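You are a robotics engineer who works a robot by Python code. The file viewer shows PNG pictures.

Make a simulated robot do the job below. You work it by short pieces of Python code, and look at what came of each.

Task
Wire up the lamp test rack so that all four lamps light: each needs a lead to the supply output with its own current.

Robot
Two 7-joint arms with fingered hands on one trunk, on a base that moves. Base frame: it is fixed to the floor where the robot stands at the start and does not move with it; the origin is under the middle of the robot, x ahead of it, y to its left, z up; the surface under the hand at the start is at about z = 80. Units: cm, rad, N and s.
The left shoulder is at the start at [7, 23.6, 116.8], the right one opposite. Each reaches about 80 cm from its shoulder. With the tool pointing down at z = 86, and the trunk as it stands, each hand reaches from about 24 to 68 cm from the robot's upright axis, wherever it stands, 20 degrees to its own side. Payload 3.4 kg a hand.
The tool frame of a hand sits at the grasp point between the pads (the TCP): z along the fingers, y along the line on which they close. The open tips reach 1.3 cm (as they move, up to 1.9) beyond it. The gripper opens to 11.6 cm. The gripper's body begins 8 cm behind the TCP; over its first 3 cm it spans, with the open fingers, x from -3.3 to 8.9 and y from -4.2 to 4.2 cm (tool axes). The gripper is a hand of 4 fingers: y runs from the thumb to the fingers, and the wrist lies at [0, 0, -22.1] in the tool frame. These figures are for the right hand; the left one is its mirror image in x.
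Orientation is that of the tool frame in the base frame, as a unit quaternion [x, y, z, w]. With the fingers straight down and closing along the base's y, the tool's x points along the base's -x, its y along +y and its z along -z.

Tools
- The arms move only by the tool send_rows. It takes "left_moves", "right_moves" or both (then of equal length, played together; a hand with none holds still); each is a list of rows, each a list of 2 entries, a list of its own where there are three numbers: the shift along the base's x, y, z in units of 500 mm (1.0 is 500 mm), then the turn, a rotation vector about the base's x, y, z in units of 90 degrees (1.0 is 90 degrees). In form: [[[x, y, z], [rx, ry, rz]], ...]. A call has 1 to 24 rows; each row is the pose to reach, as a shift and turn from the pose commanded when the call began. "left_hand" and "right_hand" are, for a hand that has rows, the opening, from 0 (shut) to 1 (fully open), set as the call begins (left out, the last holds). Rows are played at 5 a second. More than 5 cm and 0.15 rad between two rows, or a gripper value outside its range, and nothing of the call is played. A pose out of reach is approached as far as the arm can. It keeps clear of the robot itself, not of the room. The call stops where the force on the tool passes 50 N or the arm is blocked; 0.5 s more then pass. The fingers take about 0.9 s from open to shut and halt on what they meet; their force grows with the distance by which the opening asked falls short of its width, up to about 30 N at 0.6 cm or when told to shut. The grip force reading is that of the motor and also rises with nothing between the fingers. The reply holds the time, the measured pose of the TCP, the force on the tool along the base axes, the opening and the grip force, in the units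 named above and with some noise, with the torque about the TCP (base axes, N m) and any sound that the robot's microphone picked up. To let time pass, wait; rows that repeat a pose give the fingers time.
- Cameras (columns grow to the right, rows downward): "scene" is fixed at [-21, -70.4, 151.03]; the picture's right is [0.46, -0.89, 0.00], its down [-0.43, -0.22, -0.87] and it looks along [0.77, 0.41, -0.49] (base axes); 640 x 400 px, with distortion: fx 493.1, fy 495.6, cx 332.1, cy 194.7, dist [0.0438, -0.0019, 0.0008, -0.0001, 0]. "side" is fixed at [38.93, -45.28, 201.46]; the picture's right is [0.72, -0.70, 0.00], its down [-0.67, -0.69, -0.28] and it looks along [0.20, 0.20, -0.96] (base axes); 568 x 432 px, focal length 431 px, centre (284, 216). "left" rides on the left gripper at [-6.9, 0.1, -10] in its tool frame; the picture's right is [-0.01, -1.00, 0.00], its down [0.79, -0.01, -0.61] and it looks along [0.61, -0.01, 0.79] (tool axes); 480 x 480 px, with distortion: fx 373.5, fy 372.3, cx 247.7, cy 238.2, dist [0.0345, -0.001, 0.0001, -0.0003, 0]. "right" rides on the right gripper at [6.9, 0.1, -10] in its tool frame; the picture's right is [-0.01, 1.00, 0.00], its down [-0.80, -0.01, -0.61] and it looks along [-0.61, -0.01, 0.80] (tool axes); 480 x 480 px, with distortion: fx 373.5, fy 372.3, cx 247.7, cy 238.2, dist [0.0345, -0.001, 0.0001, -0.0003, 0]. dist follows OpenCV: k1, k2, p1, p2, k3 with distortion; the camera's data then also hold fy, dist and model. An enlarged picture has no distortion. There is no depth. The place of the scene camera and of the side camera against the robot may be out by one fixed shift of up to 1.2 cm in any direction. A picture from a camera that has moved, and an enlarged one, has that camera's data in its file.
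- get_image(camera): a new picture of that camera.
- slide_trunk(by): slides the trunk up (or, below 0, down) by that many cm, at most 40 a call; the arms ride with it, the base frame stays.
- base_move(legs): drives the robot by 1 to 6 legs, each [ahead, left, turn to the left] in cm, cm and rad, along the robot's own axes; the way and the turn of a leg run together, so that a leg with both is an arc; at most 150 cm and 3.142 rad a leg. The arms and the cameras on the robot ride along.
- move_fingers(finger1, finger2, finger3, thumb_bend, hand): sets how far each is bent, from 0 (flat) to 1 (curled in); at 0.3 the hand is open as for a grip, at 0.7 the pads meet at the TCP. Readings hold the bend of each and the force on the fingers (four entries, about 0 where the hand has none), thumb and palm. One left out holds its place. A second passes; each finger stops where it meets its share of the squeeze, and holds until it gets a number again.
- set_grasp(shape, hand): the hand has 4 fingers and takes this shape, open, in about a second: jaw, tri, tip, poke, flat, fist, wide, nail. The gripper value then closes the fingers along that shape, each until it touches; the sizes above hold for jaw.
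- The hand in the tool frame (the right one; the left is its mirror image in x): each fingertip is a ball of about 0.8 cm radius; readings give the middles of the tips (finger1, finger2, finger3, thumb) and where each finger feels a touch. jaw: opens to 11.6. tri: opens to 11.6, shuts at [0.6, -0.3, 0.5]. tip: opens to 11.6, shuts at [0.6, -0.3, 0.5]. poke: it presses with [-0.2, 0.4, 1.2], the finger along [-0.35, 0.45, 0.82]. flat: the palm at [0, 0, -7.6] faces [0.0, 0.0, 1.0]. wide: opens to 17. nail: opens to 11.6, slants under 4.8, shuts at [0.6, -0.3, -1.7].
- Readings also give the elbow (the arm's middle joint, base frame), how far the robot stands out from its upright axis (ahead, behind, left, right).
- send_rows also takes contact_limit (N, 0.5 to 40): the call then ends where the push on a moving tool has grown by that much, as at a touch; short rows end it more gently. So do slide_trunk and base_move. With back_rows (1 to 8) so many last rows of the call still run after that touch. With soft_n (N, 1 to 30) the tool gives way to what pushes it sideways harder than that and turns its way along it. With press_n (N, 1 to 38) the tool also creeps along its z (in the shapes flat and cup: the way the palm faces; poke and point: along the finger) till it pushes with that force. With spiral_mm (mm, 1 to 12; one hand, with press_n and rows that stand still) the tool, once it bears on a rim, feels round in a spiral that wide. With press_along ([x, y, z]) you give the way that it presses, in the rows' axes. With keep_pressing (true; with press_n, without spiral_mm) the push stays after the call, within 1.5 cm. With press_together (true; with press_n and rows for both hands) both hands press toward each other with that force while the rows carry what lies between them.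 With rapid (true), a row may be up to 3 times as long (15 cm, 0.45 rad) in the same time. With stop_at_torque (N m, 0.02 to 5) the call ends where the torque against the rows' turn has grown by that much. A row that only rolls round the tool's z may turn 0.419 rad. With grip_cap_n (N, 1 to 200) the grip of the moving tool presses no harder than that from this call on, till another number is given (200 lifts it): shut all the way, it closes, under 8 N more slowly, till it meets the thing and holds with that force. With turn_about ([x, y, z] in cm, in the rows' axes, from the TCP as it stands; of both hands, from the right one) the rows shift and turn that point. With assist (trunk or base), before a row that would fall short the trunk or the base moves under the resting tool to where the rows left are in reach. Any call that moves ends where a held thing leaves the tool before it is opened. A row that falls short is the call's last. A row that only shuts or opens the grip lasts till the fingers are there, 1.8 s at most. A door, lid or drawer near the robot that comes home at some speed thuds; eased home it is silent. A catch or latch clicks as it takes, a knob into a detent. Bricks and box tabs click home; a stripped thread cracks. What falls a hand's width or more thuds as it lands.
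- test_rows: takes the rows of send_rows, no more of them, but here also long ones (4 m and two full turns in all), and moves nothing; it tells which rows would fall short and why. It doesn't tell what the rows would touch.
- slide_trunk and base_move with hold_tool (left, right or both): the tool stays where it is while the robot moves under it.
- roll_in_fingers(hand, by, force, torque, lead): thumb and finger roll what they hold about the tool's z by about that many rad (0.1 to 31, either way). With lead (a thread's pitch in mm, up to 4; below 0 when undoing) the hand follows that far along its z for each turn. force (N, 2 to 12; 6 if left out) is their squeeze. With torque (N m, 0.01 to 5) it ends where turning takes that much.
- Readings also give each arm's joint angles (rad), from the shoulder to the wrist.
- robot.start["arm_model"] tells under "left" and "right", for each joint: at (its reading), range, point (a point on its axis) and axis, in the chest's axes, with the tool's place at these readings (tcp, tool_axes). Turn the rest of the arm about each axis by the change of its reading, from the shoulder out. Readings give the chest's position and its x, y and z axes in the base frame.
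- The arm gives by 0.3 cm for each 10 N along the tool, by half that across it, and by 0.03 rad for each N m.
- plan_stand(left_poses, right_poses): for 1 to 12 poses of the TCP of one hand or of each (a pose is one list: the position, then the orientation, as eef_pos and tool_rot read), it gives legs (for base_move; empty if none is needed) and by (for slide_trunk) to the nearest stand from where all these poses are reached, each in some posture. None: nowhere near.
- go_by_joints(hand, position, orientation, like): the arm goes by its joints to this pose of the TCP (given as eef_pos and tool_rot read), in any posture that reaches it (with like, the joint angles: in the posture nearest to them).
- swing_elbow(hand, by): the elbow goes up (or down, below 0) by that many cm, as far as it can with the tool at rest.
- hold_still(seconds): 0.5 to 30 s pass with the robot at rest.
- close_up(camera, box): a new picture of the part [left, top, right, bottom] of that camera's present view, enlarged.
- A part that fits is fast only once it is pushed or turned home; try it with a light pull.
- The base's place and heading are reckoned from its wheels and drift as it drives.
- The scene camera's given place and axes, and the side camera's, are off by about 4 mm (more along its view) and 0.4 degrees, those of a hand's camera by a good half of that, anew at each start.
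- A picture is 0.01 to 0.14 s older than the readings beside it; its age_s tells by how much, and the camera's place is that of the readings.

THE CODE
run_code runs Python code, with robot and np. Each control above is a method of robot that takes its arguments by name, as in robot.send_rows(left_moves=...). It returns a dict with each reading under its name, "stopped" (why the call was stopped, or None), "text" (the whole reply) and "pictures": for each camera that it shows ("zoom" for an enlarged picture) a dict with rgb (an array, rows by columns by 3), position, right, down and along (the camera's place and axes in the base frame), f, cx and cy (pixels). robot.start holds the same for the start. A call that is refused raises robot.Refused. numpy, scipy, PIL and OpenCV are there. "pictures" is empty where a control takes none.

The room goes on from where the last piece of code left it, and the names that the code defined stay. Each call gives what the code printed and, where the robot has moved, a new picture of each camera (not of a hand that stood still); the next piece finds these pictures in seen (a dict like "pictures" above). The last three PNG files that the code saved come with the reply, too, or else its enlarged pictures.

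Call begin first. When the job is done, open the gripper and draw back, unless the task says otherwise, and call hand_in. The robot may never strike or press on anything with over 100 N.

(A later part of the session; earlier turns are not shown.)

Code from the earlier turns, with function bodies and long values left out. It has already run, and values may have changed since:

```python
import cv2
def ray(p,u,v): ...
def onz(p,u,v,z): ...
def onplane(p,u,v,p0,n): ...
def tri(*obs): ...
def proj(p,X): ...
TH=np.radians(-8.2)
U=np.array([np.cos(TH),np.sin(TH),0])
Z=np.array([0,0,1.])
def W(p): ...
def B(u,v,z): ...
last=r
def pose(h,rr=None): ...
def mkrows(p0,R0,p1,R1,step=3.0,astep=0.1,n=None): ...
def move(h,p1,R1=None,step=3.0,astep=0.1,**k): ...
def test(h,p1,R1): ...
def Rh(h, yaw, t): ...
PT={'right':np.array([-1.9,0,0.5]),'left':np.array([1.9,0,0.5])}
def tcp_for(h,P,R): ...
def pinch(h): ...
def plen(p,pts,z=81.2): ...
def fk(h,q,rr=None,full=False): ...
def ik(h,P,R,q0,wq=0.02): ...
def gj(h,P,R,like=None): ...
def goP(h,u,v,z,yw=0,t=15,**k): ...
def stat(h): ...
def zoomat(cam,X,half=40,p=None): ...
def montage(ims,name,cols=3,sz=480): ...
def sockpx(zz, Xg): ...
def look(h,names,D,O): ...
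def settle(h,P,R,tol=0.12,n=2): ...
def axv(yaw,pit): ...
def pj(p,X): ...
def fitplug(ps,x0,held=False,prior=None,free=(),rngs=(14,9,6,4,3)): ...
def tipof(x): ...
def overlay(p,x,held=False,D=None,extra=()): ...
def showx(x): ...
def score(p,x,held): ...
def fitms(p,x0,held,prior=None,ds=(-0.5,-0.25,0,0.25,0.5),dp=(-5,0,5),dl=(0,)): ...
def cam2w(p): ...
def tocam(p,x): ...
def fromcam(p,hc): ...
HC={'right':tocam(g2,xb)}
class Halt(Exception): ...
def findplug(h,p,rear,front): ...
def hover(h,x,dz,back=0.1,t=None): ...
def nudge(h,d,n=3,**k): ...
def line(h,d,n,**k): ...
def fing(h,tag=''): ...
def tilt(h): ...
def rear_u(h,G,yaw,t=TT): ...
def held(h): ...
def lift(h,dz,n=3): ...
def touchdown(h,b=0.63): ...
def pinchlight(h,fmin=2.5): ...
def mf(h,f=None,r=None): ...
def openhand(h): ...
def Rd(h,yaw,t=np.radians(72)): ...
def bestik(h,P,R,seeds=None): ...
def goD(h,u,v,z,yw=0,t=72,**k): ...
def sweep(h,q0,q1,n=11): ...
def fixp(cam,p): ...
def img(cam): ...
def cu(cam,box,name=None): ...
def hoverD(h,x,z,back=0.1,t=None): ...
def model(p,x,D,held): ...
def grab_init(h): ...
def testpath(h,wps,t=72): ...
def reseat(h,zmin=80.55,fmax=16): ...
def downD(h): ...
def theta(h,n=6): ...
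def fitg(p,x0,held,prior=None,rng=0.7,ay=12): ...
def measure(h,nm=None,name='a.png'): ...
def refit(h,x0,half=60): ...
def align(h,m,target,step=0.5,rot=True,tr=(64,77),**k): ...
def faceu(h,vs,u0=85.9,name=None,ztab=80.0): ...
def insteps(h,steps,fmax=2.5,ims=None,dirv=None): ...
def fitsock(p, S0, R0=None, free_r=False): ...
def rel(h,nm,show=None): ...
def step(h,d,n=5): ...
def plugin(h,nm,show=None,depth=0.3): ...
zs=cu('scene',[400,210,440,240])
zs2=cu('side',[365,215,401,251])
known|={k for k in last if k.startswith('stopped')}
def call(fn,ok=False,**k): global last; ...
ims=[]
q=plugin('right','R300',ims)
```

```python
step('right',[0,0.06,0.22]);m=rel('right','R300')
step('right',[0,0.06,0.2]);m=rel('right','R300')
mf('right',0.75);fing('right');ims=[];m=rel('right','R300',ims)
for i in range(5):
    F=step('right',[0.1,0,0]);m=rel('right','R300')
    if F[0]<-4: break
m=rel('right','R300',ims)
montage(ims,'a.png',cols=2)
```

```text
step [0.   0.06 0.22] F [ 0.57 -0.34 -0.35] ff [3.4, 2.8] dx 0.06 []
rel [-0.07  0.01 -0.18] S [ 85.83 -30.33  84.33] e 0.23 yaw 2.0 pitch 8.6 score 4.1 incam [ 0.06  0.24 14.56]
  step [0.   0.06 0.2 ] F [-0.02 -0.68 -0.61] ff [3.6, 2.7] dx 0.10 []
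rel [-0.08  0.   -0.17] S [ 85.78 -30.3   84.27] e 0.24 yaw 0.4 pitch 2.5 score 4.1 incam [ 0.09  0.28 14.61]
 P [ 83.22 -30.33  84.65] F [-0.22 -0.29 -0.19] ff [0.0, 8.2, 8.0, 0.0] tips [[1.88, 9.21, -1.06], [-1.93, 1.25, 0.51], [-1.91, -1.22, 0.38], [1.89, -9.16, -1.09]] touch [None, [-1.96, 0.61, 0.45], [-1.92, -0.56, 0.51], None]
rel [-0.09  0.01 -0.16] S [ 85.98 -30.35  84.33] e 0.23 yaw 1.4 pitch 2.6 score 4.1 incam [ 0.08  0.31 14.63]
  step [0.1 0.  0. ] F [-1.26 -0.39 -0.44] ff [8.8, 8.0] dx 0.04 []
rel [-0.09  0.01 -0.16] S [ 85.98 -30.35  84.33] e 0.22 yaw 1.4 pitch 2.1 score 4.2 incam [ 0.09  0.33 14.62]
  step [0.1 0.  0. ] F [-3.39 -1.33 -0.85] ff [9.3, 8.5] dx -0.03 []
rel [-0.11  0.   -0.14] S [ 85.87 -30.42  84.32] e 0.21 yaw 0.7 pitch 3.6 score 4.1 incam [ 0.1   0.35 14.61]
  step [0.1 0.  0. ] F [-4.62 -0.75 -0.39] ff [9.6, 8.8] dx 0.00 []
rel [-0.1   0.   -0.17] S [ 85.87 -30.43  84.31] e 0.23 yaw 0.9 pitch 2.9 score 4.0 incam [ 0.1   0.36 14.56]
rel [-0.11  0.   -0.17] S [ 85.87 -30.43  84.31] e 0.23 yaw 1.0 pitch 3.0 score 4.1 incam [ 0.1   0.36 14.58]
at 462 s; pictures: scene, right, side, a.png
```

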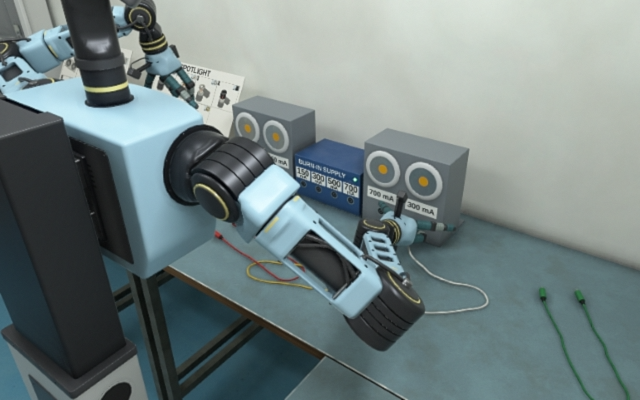

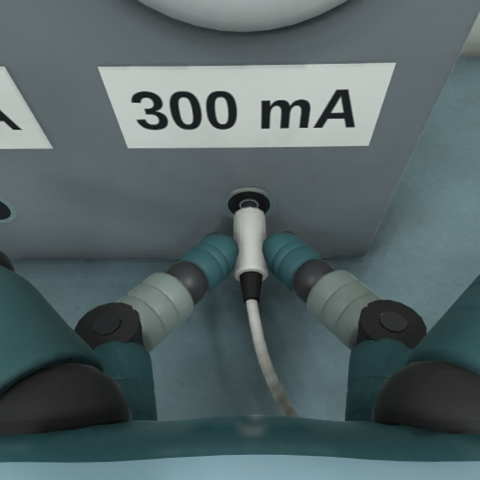

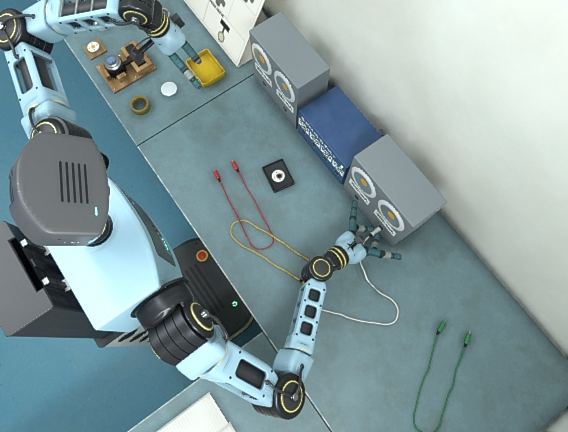

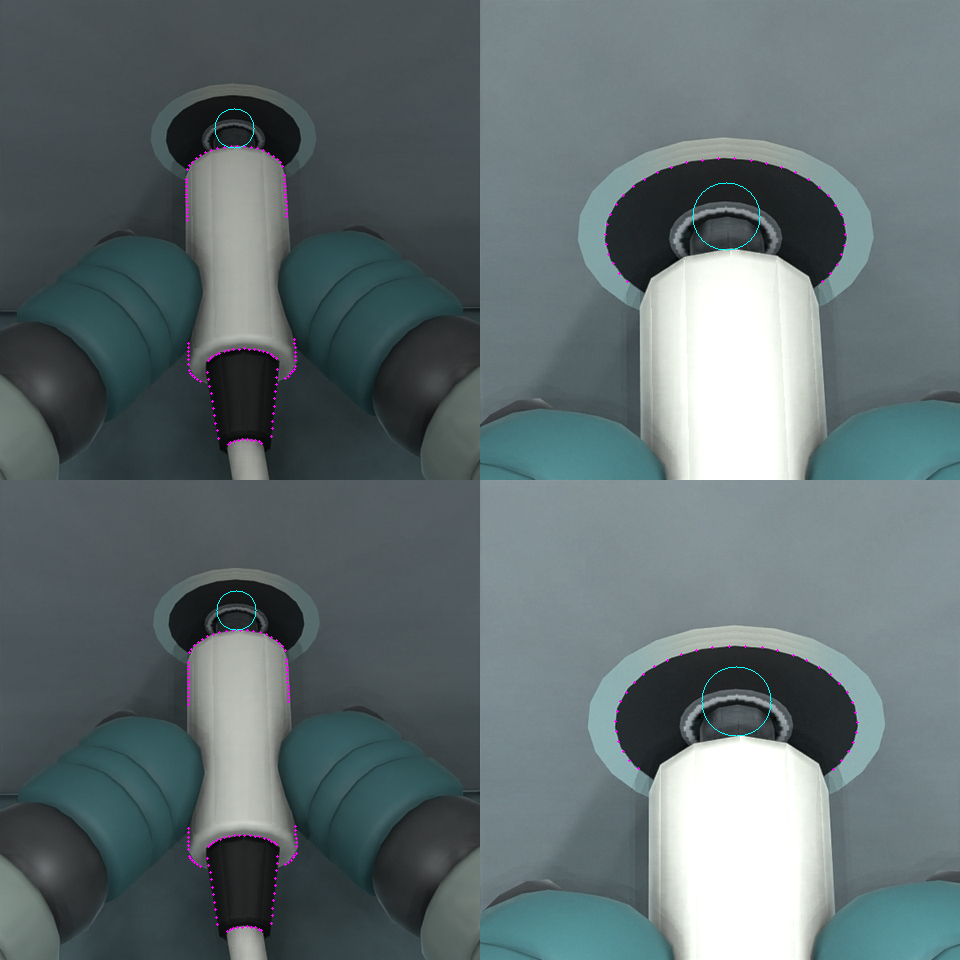

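```python
for d in [(0.07,0,0.12),(0,0.12,0),(0,0,0.1),(0.03,-0.15,0),(0,-0.12,-0.1),(0,0,-0.12),(0.03,0.15,0.05)]:
    F=step('right',d);m=rel('right','R300')
    if m['d'][0]<-0.3: break
ims=[];m=rel('right','R300',ims)
montage(ims,'a.png',cols=2)
```

```text
step [0.07 0.   0.12] F [-5.02 -0.97 -0.73] ff [9.7, 9.0] dx -0.00 []
rel [-0.13  0.01 -0.17] S [ 85.91 -30.3   84.18] e 0.23 yaw 1.1 pitch 0.3 score 4.0 incam [ 0.1   0.38 14.58]
  step [0.   0.12 0.  ] F [-6.27 -1.13 -0.55] ff [10.8, 9.2] dx 0.02 []
rel [-0.15  0.   -0.18] S [ 85.84 -30.39  84.34] e 0.22 yaw -0.8 pitch 0.7 score 4.1 incam [ 0.11  0.4  14.55]
  step [0.  0.  0.1] F [-7.38 -1.47 -0.41] ff [11.0, 9.5] dx 0.06 []
rel [-0.18 -0.   -0.18] S [ 85.89 -30.33  84.29] e 0.22 yaw -1.1 pitch -1.8 score 4.0 incam [ 0.11  0.42 14.55]
  step [ 0.03 -0.15  0.  ] F [-6.66 -0.79 -0.37] ff [10.5, 9.6] dx -0.00 []
rel [-0.19  0.   -0.18] S [ 85.9  -30.32  84.29] e 0.23 yaw -0.3 pitch -2.5 score 4.1 incam [ 0.1   0.42 14.57]
  step [ 0.   -0.12 -0.1 ] F [-5.59  0.09 -0.21] ff [9.5, 10.1] dx 0.01 []
rel [-0.2   0.01 -0.17] S [ 86.02 -30.39  84.19] e 0.24 yaw 2.4 pitch -0.4 score 4.0 incam [ 0.07  0.4  14.57]
  step [ 0.    0.   -0.12] F [-6.41  0.47  0.18] ff [10.0, 10.6] dx -0.00 []
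rel [-0.22  0.01 -0.17] S [ 85.91 -30.28  84.28] e 0.22 yaw 3.1 pitch 1.9 score 4.0 incam [ 0.07  0.4  14.56]
  step [0.03 0.15 0.05] F [-6.27 -0.76 -0.41] ff [10.4, 9.9] dx -0.01 []
rel [-0.23  0.   -0.18] S [ 85.87 -30.3   84.34] e 0.23 yaw 1.3 pitch 2.0 score 4.0 incam [ 0.09  0.41 14.56]
rel [-0.23  0.   -0.18] S [ 85.87 -30.3   84.34] e 0.24 yaw 1.3 pitch 1.9 score 4.0 incam [ 0.09  0.41 14.56]
at 469 s; pictures: scene, side, a.png
```

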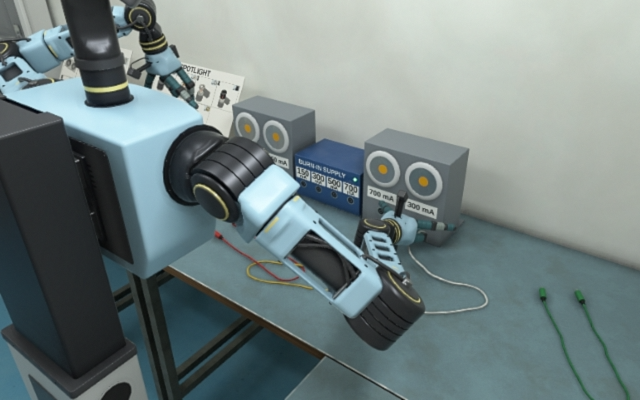

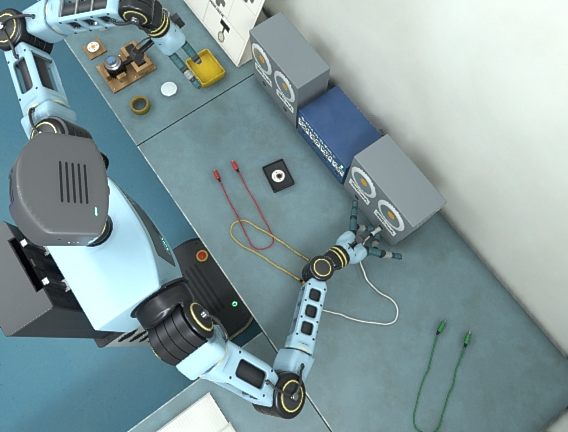

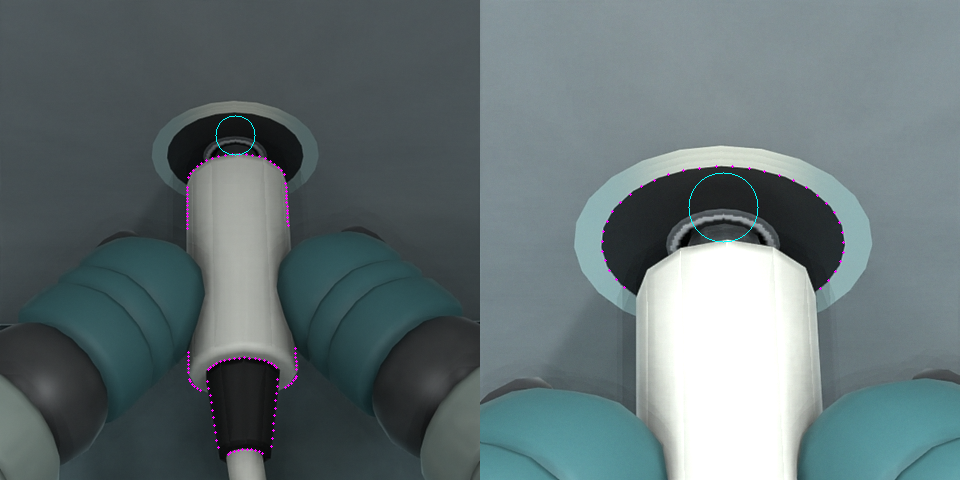

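```python
def wiggle(h,adv,r=0.16,n=2):
    pts=[]
    for c in range(n):
        for k in range(8):
            a=2*np.pi*k/8;pts.append((adv*min(1,(c*8+k+1)/4),r*np.cos(a),r*np.sin(a)))
    pts+=[(adv,0,0)]*4
    rr=call('send_rows',ok=True,**{h+'_moves':[[list(map(float,B(*q)/50)),[0,0,0]] for q in pts]})
    F=W(rr.get(h+'_mean force',rr[h+'_ft_force']))
    t=rr.get(h+'_touch');tx=np.mean([abs(t[1][0]),abs(t[2][0])])-1.9 if t and t[1] and t[2] else np.nan
    print('  wiggle %.2f'%adv,'F',F,'ff',rr[h+'_finger forces'][1:3],'dx %.2f'%tx);return F
F=np.array([-6.3,0,0]);ims=[]
for i in range(6):
    F=wiggle('right',float(np.clip((7.3+F[0])/20,0,0.25)));m=rel('right','R300',ims if i%2 else None)
    if m['d'][0]<-0.62 or HC['right'][0][1]>0.9: break
m=rel('right','R300',ims)
montage(ims[-6:],'a.png',cols=2)
```

```text
wiggle 0.05 F [-3.78 -1.32 -0.44] ff [10.1, 9.3] dx -0.01
rel [-0.29  0.   -0.17] S [ 85.85 -30.26  84.35] e 0.25 yaw -0.4 pitch 1.9 score 4.0 incam [ 0.1   0.4  14.57]
  wiggle 0.18 F [-5.95 -0.25 -0.28] ff [10.2, 10.0] dx 0.06
rel [-0.39  0.   -0.18] S [ 85.82 -30.37  84.17] e 0.22 yaw 1.6 pitch 3.7 score 4.0 incam [ 0.1   0.43 14.55]
  wiggle 0.07 F [-5.87 -0.39 -0.21] ff [10.0, 10.0] dx 0.03
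rel [-0.5   0.   -0.19] S [ 85.91 -30.34  84.27] e 0.26 yaw 1.3 pitch 1.7 score 4.0 incam [ 0.1   0.46 14.54]
NEW {'heard': 'snap'}
SOUND ['heard: snap']
  wiggle 0.07 F [-4.73 -0.89 -0.16] ff [10.0, 9.7] dx -0.00
rel [-0.59 -0.   -0.17] S [ 85.89 -30.14  84.38] e 0.22 yaw 0.9 pitch 3.2 score 4.0 incam [ 0.1   0.45 14.56]
  wiggle 0.13 F [-5.   -0.49 -0.34] ff [9.9, 9.8] dx 0.01
rel [-0.67 -0.   -0.17] S [ 85.79 -30.27  84.29] e 0.24 yaw 0.9 pitch 2.7 score 4.0 incam [ 0.1   0.47 14.54]
rel [-0.67 -0.   -0.17] S [ 85.79 -30.27  84.29] e 0.23 yaw 0.9 pitch 2.8 score 4.0 incam [ 0.1   0.47 14.55]
at 490 s; pictures: scene, right, side, a.png
```

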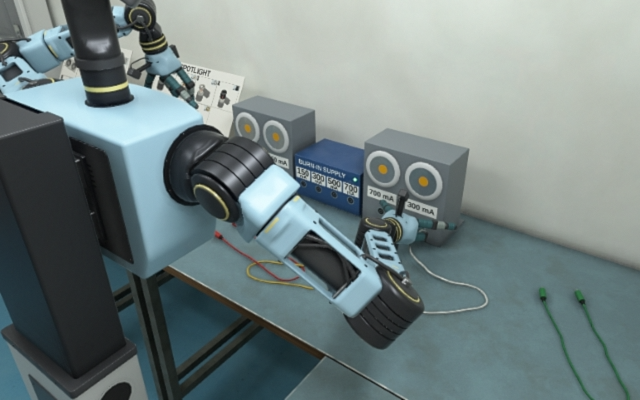

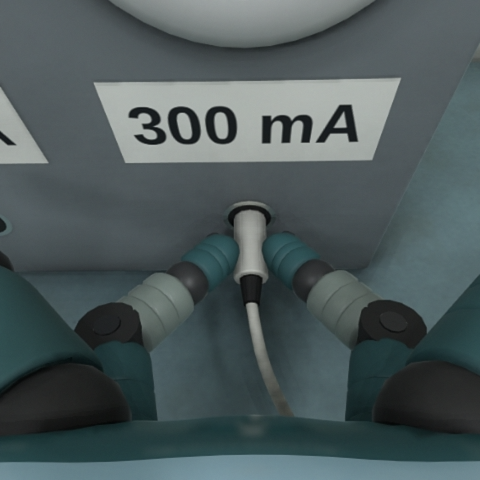

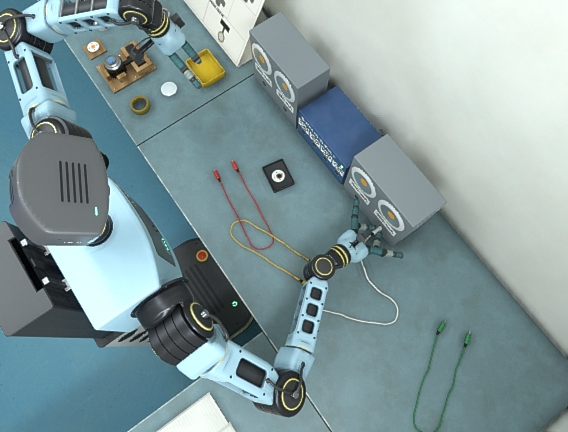

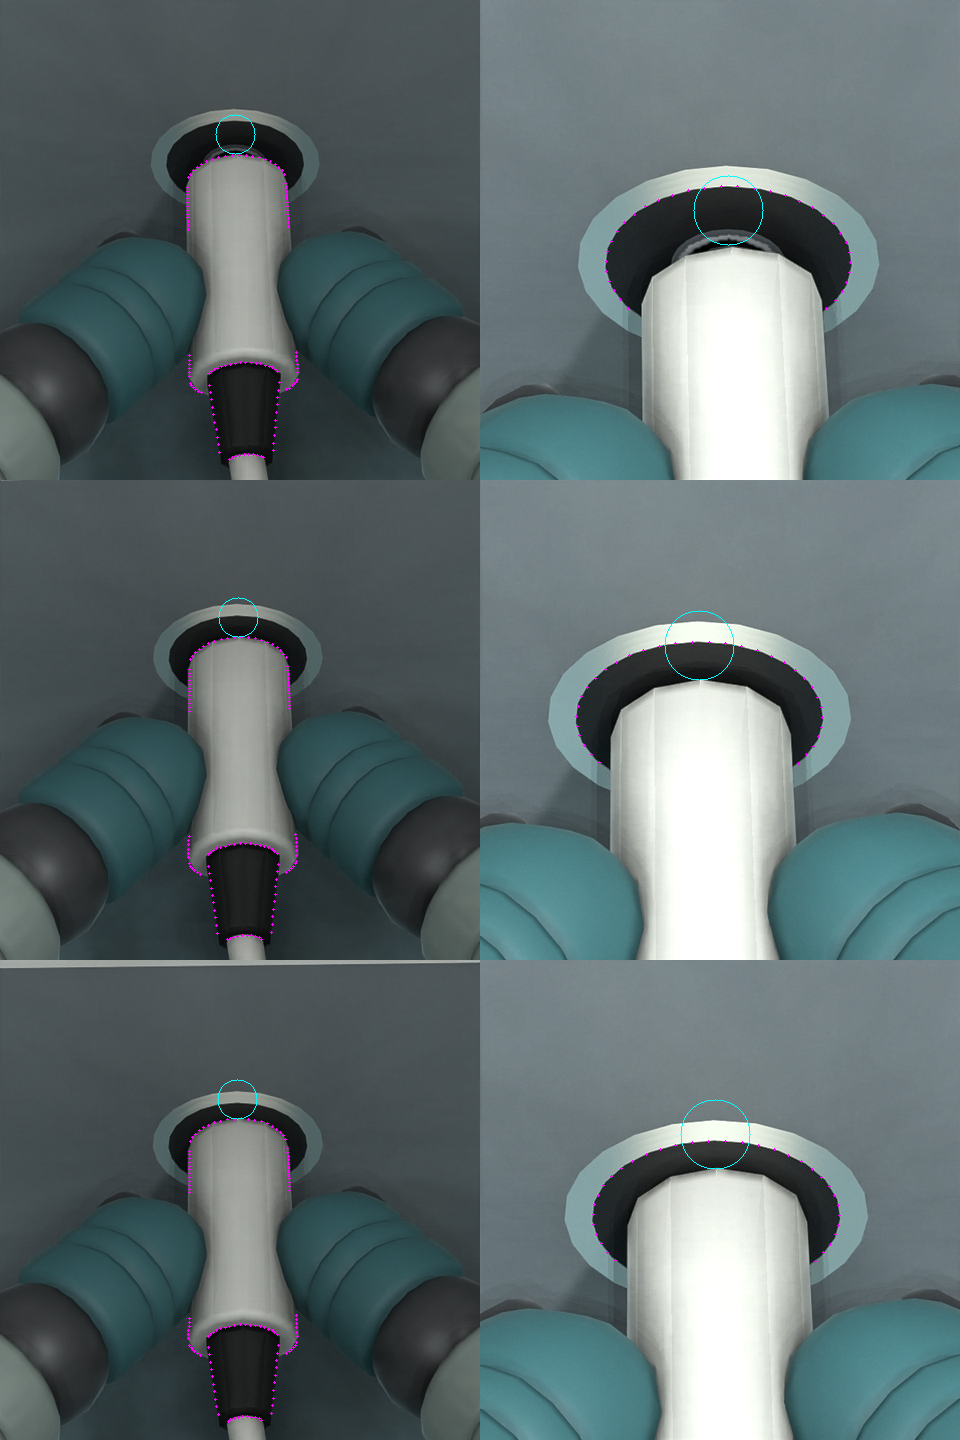

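```python
known.add('heard')
F=wiggle('right',0.1,r=0.1,n=1);m=rel('right','R300')
def pulltest(h,nm,f=2.0):
    for i in range(8):
        F=step(h,[-0.15 if i<2 else -0.08,0,0])
        if F[0]>f: break
    m=rel(h,nm)
    for i in range(4):
        F=step(h,[0.12,0,0])
        if F[0]<-1.5: break
    step(h,[-0.06,0,0]);return m
pulltest('right','R300')
mf('right',0.62);fing('right')
line('right',-U*4+Z*1.0,5,ok=True);call('hold_still',seconds=1)
ims=[];q=plugin('right','R300',ims,depth=0.8)
montage(ims,'a.png',cols=2)
```

```text
wiggle 0.10 F [-6.35 -0.89  0.31] ff [10.3, 9.6] dx 0.00
rel [-0.68  0.   -0.19] S [ 85.99 -30.29  84.38] e 0.23 yaw 0.3 pitch 2.8 score 4.0 incam [ 0.11  0.49 14.5 ]
  step [-0.15  0.    0.  ] F [-3.48 -0.81 -1.02] ff [10.1, 9.2] dx 0.01 []
  step [-0.15  0.    0.  ] F [-1.29  0.14 -0.06] ff [9.1, 9.5] dx 0.01 []
  step [-0.08  0.    0.  ] F [-0.57  0.6   0.18] ff [9.1, 9.4] dx 0.00 []
  step [-0.08  0.    0.  ] F [ 0.63 -0.52  0.06] ff [8.9, 8.1] dx -0.02 []
  step [-0.08  0.    0.  ] F [ 3.5  -0.83 -0.51] ff [8.4, 7.4] dx -0.00 []
rel [-0.71 -0.01 -0.17] S [ 85.93 -30.21  84.24] e 0.23 yaw 0.6 pitch 3.0 score 4.1 incam [ 0.12  0.4  14.64]
  step [0.12 0.   0.  ] F [ 1.88 -0.87 -0.68] ff [8.6, 7.7] dx 0.01 []
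  step [0.12 0.   0.  ] F [ 0.14 -0.31 -0.81] ff [8.2, 8.3] dx 0.04 []
  step [0.12 0.   0.  ] F [-2.35 -0.57 -0.39] ff [8.7, 8.2] dx -0.01 []
  step [-0.06  0.    0.  ] F [-2.69 -0.83 -0.22] ff [9.2, 8.3] dx 0.02 []
 P [ 84.17 -30.28  84.63] F [-0.88 -0.31  0.13] ff [0.1, 0.0, 0.1, 0.1] tips [[1.88, 9.21, -1.06], [-1.8, 2.0, 0.37], [-1.89, -2.04, 0.35], [1.89, -9.16, -1.09]] touch None
plug C [ 84.08 -30.34  84.64] yaw 0.7 pitch 0.1 score 4.5 S [ 85.94 -30.31  84.3 ] rel [-0.43 -0.   -0.35] gap -0.02
at 506 s; pictures: scene, right, side, a.png
```

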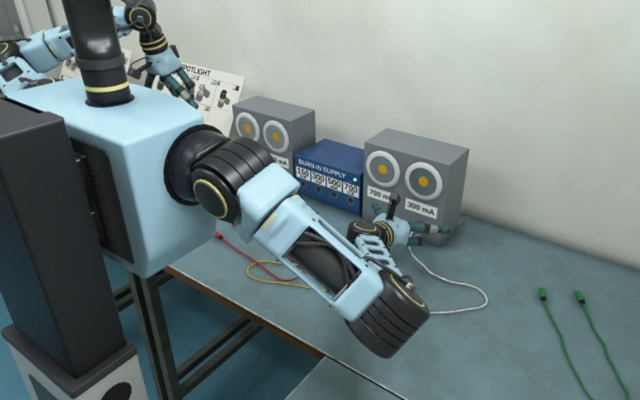

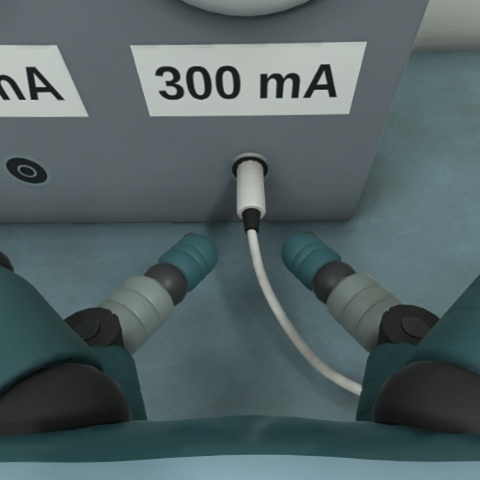

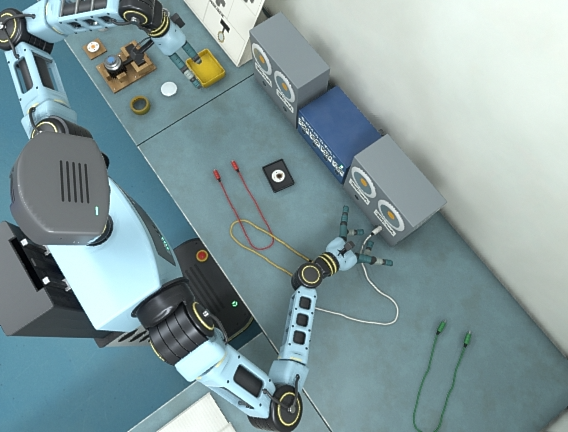

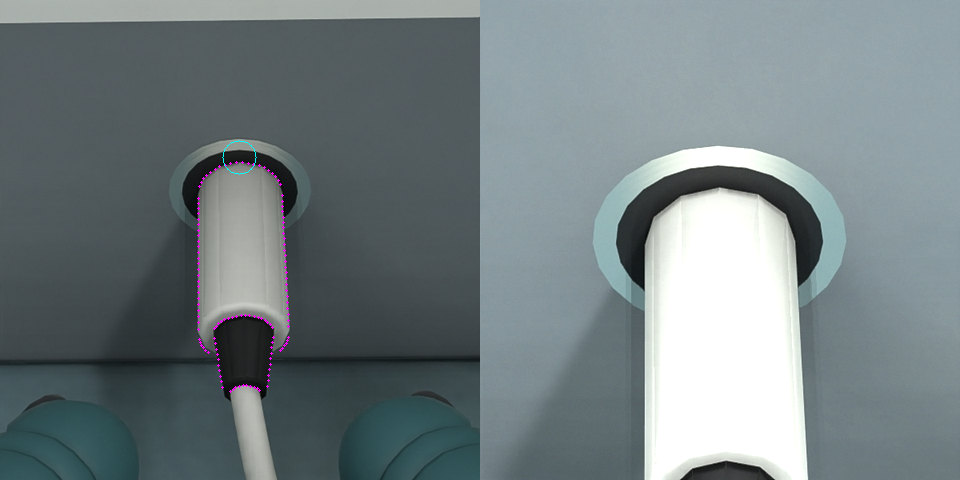

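```python
goD('right',76,-30.3,92,0,t=72,step=1.5)
goD('right',72,-33,96,20,t=60,step=1.5);stat('right')
zs=cu('side',[200,150,470,400],'a.png')
print(W(onz(zs,0,0,81)))
```

```text
NEW {'right hand out of reach, approached as far as the arm can': 'row 3 (row 3: joint 3, 5 at its end (1 is at the shoulder); short by 0.7 cm and 0.052 rad)'}
off by 3.03 0.207
right P [ 73.82 -31.54  93.79] q [1.819, 1.559, -2.389, 2.339, 2.875, 0.632, 0.122] F [-0.1, -1.0, -0.6] elbow [ 34.1  -54.27 117.57] chest z 118.92
[50.12 26.87 81.  ]
at 511 s; pictures: scene, right, side, a.png
```

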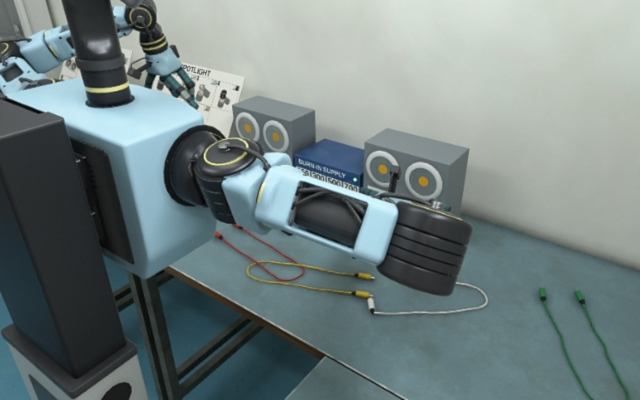

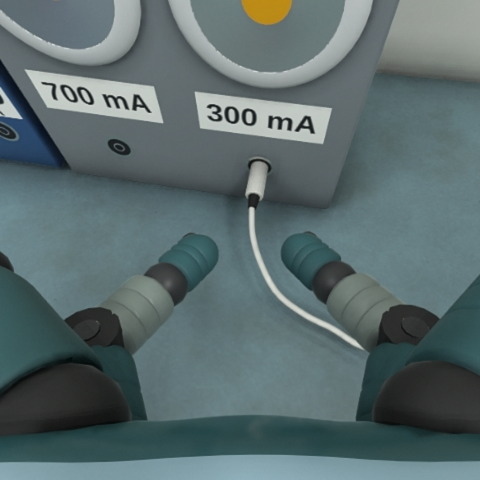

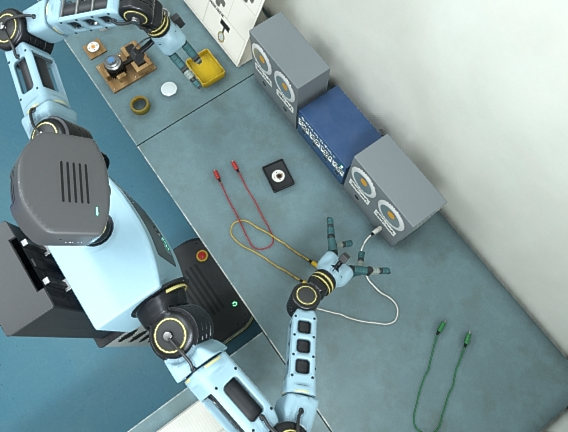

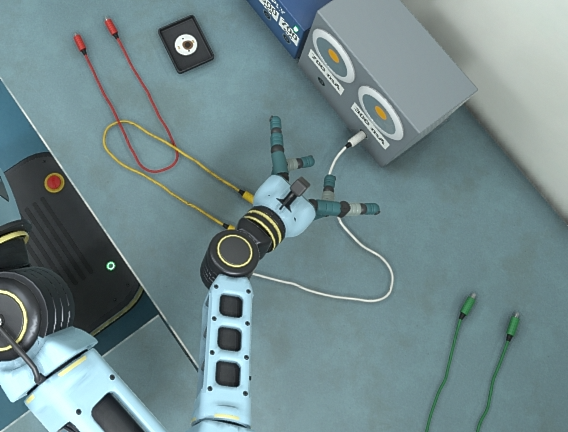

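```python
sc1=seen['scene']
wb=onz(sc1,371,304,81.5);print('white B',W(wb),W(onz(sc1,370,299,81.5)),W(onz(sc1,372,309,81.5)))
R=Rd('right',TH+np.radians(25),np.radians(65));P=tcp_for('right',B(64,-33,100),R)
qq,e=ik('right',P,R,np.array([0.8,1.6,-1.6,2.2,-1.8,-0.6,-1.7]));print(qq,e)
sweep('right',last['right_joint angles'],qq,9)
```

```text
white B [ 57.89 -33.12  81.5 ] [ 59.08 -32.14  81.5 ] [ 56.74 -34.08  81.5 ]
[ 0.27  2.23 -0.98  2.46 -1.6  -0.44 -1.54] 2.163631262250736
0.0 tcp [ 74. -31.  96.] wrist [ 54. -35. 105.] elbow [ 34. -54. 118.]
0.1 tcp [ 73. -29. 100.] wrist [ 53. -36. 104.] elbow [ 32. -54. 117.]
0.2 tcp [ 70. -27. 102.] wrist [ 51. -38. 104.] elbow [ 29. -54. 118.]
0.4 tcp [ 67. -27. 100.] wrist [ 50. -40. 105.] elbow [ 27. -54. 119.]
0.5 tcp [ 65. -29.  96.] wrist [ 49. -41. 106.] elbow [ 26. -53. 122.]
0.6 tcp [ 64. -34.  94.] wrist [ 48. -43. 107.] elbow [ 25. -53. 125.]
0.8 tcp [ 64. -38.  95.] wrist [ 47. -44. 108.] elbow [ 25. -52. 128.]
0.9 tcp [ 66. -39.  98.] wrist [ 47. -44. 109.] elbow [ 27. -51. 131.]
1.0 tcp [ 65. -34. 101.] wrist [ 48. -43. 111.] elbow [ 29. -50. 134.]
at 511 s; pictures: none, as the robot has not moved
```

```python
R=Rd('right',TH+np.radians(40),np.radians(65));P=tcp_for('right',B(70,-30,99),R)
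qq,e=ik('right',P,R,np.array([1.2,1.6,-1.8,2.0,-2.0,-0.5,-1.3]));print(qq,e)
sweep('right',last['right_joint angles'],qq,9)
if e<0.5:
    gj('right',P,R,qq);stat('right')
    testpath('right',[(63,-33,92,35),(58,-33,85,35),(58,-33,81,35),(58,-33,85,35),(66,-20,85,25),(72,-5,85,10),(78,1,84.6,0),(84.4,1,84.6,0)],74)
```

```text
[-0.02  2.06 -0.56  2.27 -2.   -0.34 -1.17] 0.00048451160673191094
0.0 tcp [ 74. -31.  96.] wrist [ 54. -35. 105.] elbow [ 34. -54. 118.]
0.1 tcp [ 74. -29. 101.] wrist [ 54. -36. 104.] elbow [ 32. -54. 117.]
0.2 tcp [ 72. -27. 103.] wrist [ 53. -38. 105.] elbow [ 31. -54. 118.]
0.4 tcp [ 69. -27. 101.] wrist [ 52. -40. 105.] elbow [ 29. -54. 120.]
0.5 tcp [ 68. -29.  97.] wrist [ 52. -42. 106.] elbow [ 29. -54. 122.]
0.6 tcp [ 68. -34.  95.] wrist [ 52. -44. 107.] elbow [ 29. -54. 124.]
0.8 tcp [ 70. -37.  97.] wrist [ 52. -44. 108.] elbow [ 29. -53. 126.]
0.9 tcp [ 71. -36. 100.] wrist [ 53. -44. 110.] elbow [ 31. -52. 129.]
1.0 tcp [ 70. -30. 101.] wrist [ 55. -43. 110.] elbow [ 34. -51. 131.]
right P [ 69.98 -29.96  99.07] q [0.017, 2.061, -0.583, 2.279, -2.016, -0.323, -1.154] F [0.4, -0.2, 0.3] elbow [ 33.48 -51.68 130.32] chest z 118.93
every row is in reach
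right fingertips at the last pose, as now bent (base frame): [[81.9, -20.1, 88.6], [83.3, -13.1, 84.6], [83.9, -9.1, 84.6], [84.5, -1.9, 88.6]]
at 516 s; pictures: scene, right, side
```

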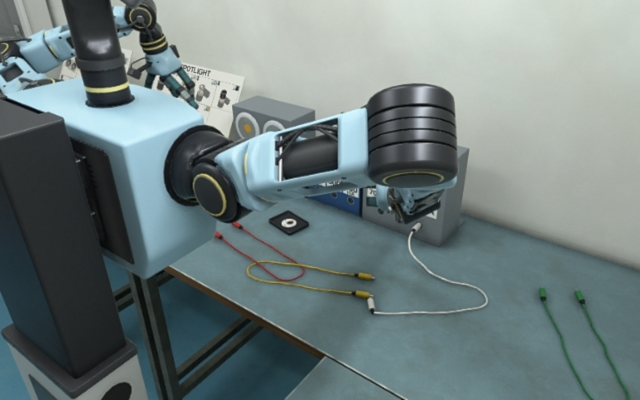

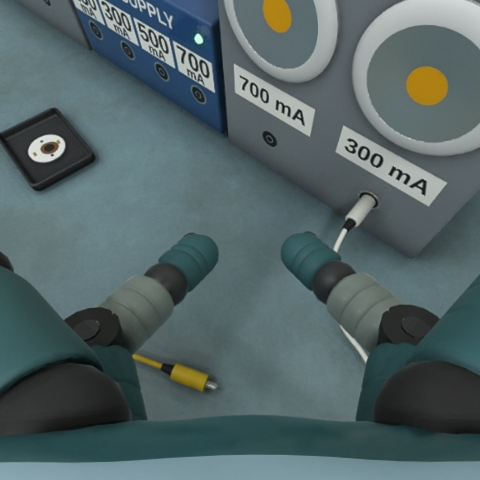

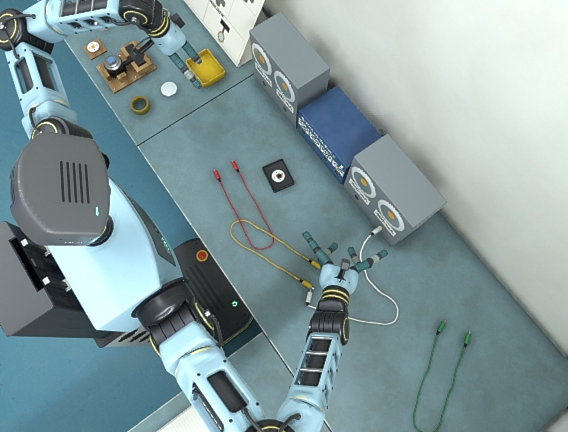

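```python
goD('right',63,-33,92,38,t=72,step=1.5);stat('right')
goD('right',58.8,-33.2,85.5,38,t=74,step=1.5);stat('right');call('hold_still',seconds=0.5)
a=cu('right',[130,150,370,390],'a.png')
```

```text
right P [ 62.87 -33.1   91.94] q [0.086, 1.951, -1.08, 2.248, -1.981, -0.679, -1.55] F [-0.3, -0.1, -0.2] elbow [ 32.14 -53.22 126.9 ] chest z 118.93
right P [ 58.78 -33.3   85.49] q [0.0, 1.763, -1.211, 2.108, -2.042, -0.822, -1.695] F [-0.3, -0.7, -0.6] elbow [ 32.03 -54.12 121.42] chest z 118.94
at 520 s; pictures: scene, right, side, a.png
```

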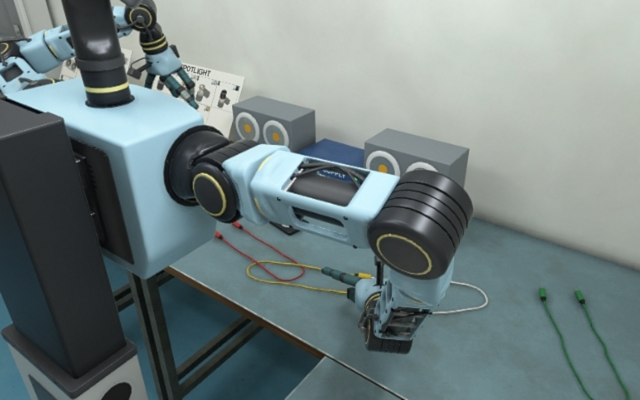

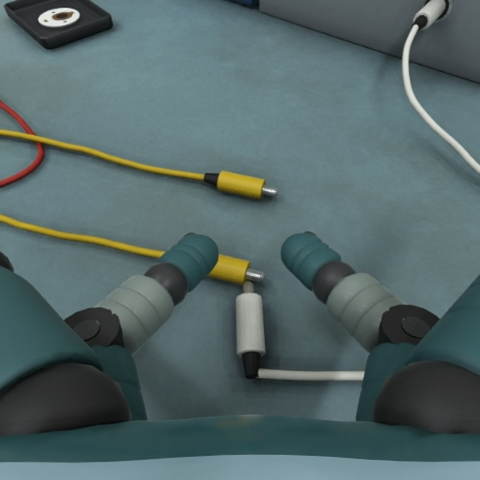

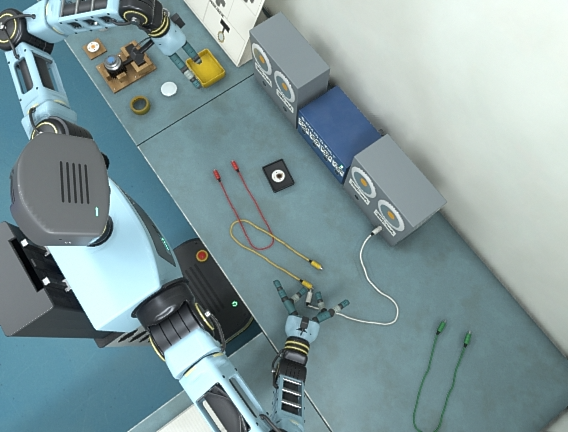

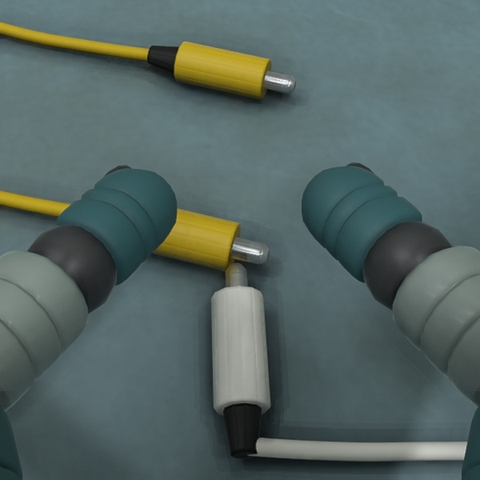

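```python
TD=np.radians(73)
def centre(h,x,z,back=0.2):
    # small correction from the plug's place in the camera, free of arm noise
    for i in range(3):
        x,g=refit(h,x);t_,R=pose(h);Pp=t_+R.apply(PT[h]);G=x[:3]-back*axv(x[3],0)
        d=G-Pp;d[2]=0
        if np.linalg.norm(d)<0.12: break
        nudge(h,d,3)
    return x,g
def closeD(h):
    mf(h,0.68);fing(h,'closed')
    for i in range(5):
        rr=nudge(h,-Z*0.07,4,ok=True);Fz=rr.get(h+'_mean force',rr[h+'_ft_force'])[2]
        if Fz>5: break
    fing(h,'pressed')
    lift(h,1.0,4);fing(h,'lifted');return theta(h,4)
p=img('right');x=findplug('right',p,(251,352),(249,301));x,g=refit('right',x)
hoverD('right',x,82.3,back=0.2);x,g=refit('right',x)
hoverD('right',x,81.7,back=0.2);x,g=centre('right',x,81.7)
ims=[overlay(g,x)]
line('right',-Z*0.35,2)
downD('right');ims.append(cu('right',[150,170,350,370])['rgb'])
dx=closeD('right');ims.append(grab_init('right'));montage(ims,'a.png')
```

```text
on table C [ 58.11 -33.78  80.62] yaw 39.9 pitch 1.9 score 4.02
on table C [ 58.2  -33.73  80.72] yaw 40.0 pitch 1.4 score 3.55
on table C [ 58.08 -33.78  80.64] yaw 40.0 pitch 0.8 score 3.44
on table C [ 58.21 -33.79  80.65] yaw 39.8 pitch 1.0 score 3.48
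on table C [ 58.1  -33.73  80.71] yaw 39.9 pitch 1.3 score 3.46
STOPPED send_rows stopped in row 7 (right hand): the force on the tool changed by as muc
STOPPED send_rows stopped in row 4 (right hand): the held thing left the tool; the comma
down P [ 57.79 -33.67  80.75] F [ 0.67 -0.11  2.94] ff [0.0, 0.8, 3.3, 0.2] tips [[1.88, 9.21, -1.06], [-1.84, 1.88, 0.61], [-1.85, -1.72, 0.58], [1.89, -9.16, -1.09]] touch [None, [-2.52, 1.88, 0.96], [-2.39, -1.84, 1.25], None]
closed P [ 57.84 -33.71  80.77] F [-0.04 -0.72  3.26] ff [0.1, 6.6, 8.4, 0.0] tips [[1.88, 9.21, -1.06], [-1.9, 1.23, 0.59], [-1.93, -1.19, 0.67], [1.89, -9.16, -1.09]] touch [None, [-1.92, 0.73, 0.71], [-1.97, -0.91, 0.88], None]
pressed P [ 57.77 -33.79  80.63] F [-0.4  -1.39  5.44] ff [0.1, 6.7, 9.7, 0.0] tips [[1.88, 9.21, -1.06], [-1.9, 1.23, 0.59], [-1.86, -1.17, 0.68], [1.89, -9.16, -1.09]] touch [None, [-1.9, 0.79, 0.6], [-2.11, -0.93, 0.89], None]
lifted P [ 57.76 -33.64  81.59] F [-0.08 -0.11  0.  ] ff [0.1, 5.4, 5.5, 0.0] tips [[1.88, 9.21, -1.06], [-1.9, 1.23, 0.59], [-1.88, -1.34, 0.58], [1.89, -9.16, -1.09]] touch [None, [-1.79, 0.67, 0.69], [-1.88, -0.62, 0.53], None]
contact below tips by -0.03 (-3 deg) z 0.59 ff [5.5, 5.5]
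init C [ 58.08 -33.56  81.33] yaw 31.9 pitch 1.5 3.64 (array([ 0.09,  0.39, 14.46]), array([ 0.14, -0.82,  0.55])) C-tips [ 0.29  0.   -0.24]
at 536 s; pictures: scene, right, side, a.png
```

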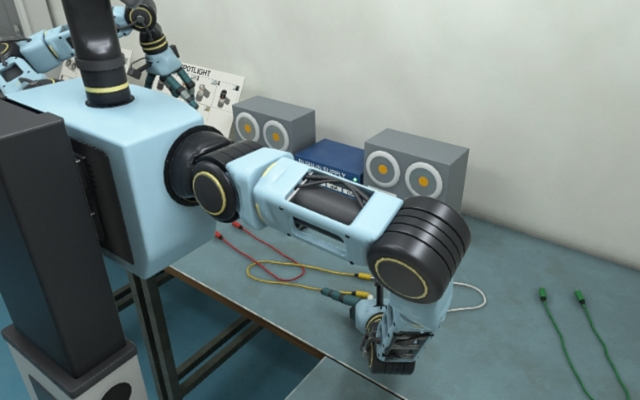

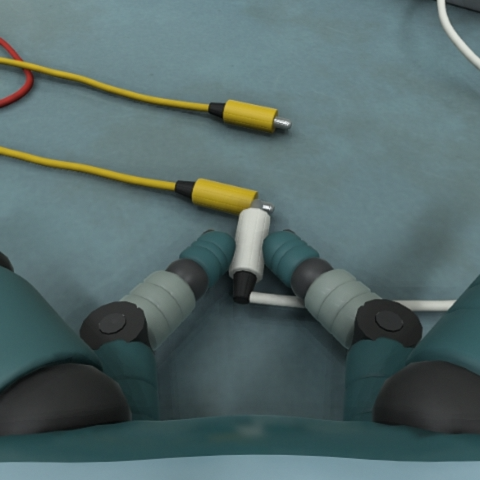

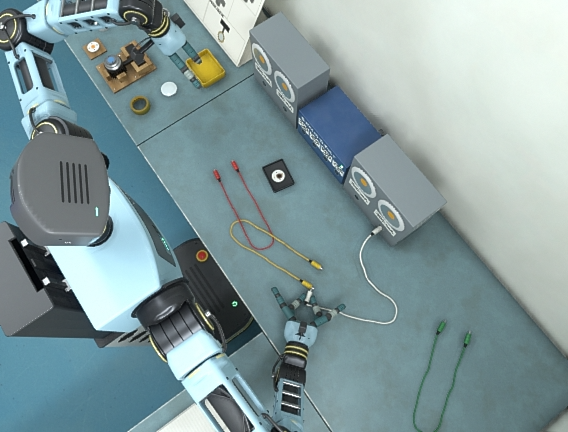

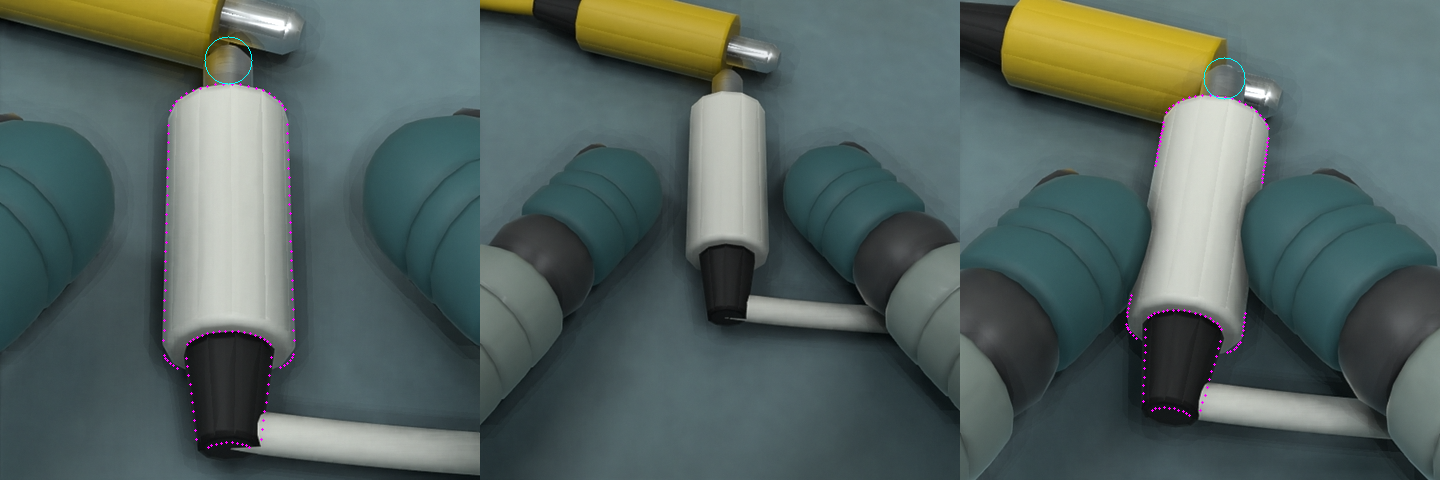

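```python
lift('right',3.0,5)
for u,v,z,yw in [(64,-29,85,32),(71,-23,84.5,25),(77,-17,83,18)]:
    goD('right',u,v,z,yw,t=73,step=0.9,astep=0.05)
stat('right');fing('right');m=measure('right',None)
```

```text
right P [ 76.99 -16.92  82.94] q [0.525, 0.932, -1.314, 1.943, -0.717, -0.705, -2.986] F [0.0, -0.1, -0.1] elbow [ 41.27 -47.13 103.24] chest z 118.8
 P [ 76.99 -16.92  82.94] F [ 0.01 -0.1  -0.1 ] ff [0.0, 5.5, 5.4, 0.1] tips [[1.88, 9.21, -1.06], [-1.9, 1.23, 0.59], [-1.88, -1.34, 0.58], [1.89, -9.16, -1.09]] touch [None, [-1.93, 0.61, 0.55], [-1.91, -0.73, 0.61], None]
C [ 77.25 -16.81  82.66] yaw 12.1 pitch 1.6 tip [ 79.49 -16.33  82.73] score 3.52 incam [ 0.07  0.4  14.49] [ 0.11 -0.83  0.55]
at 545 s; pictures: scene, right, side, a.png
```

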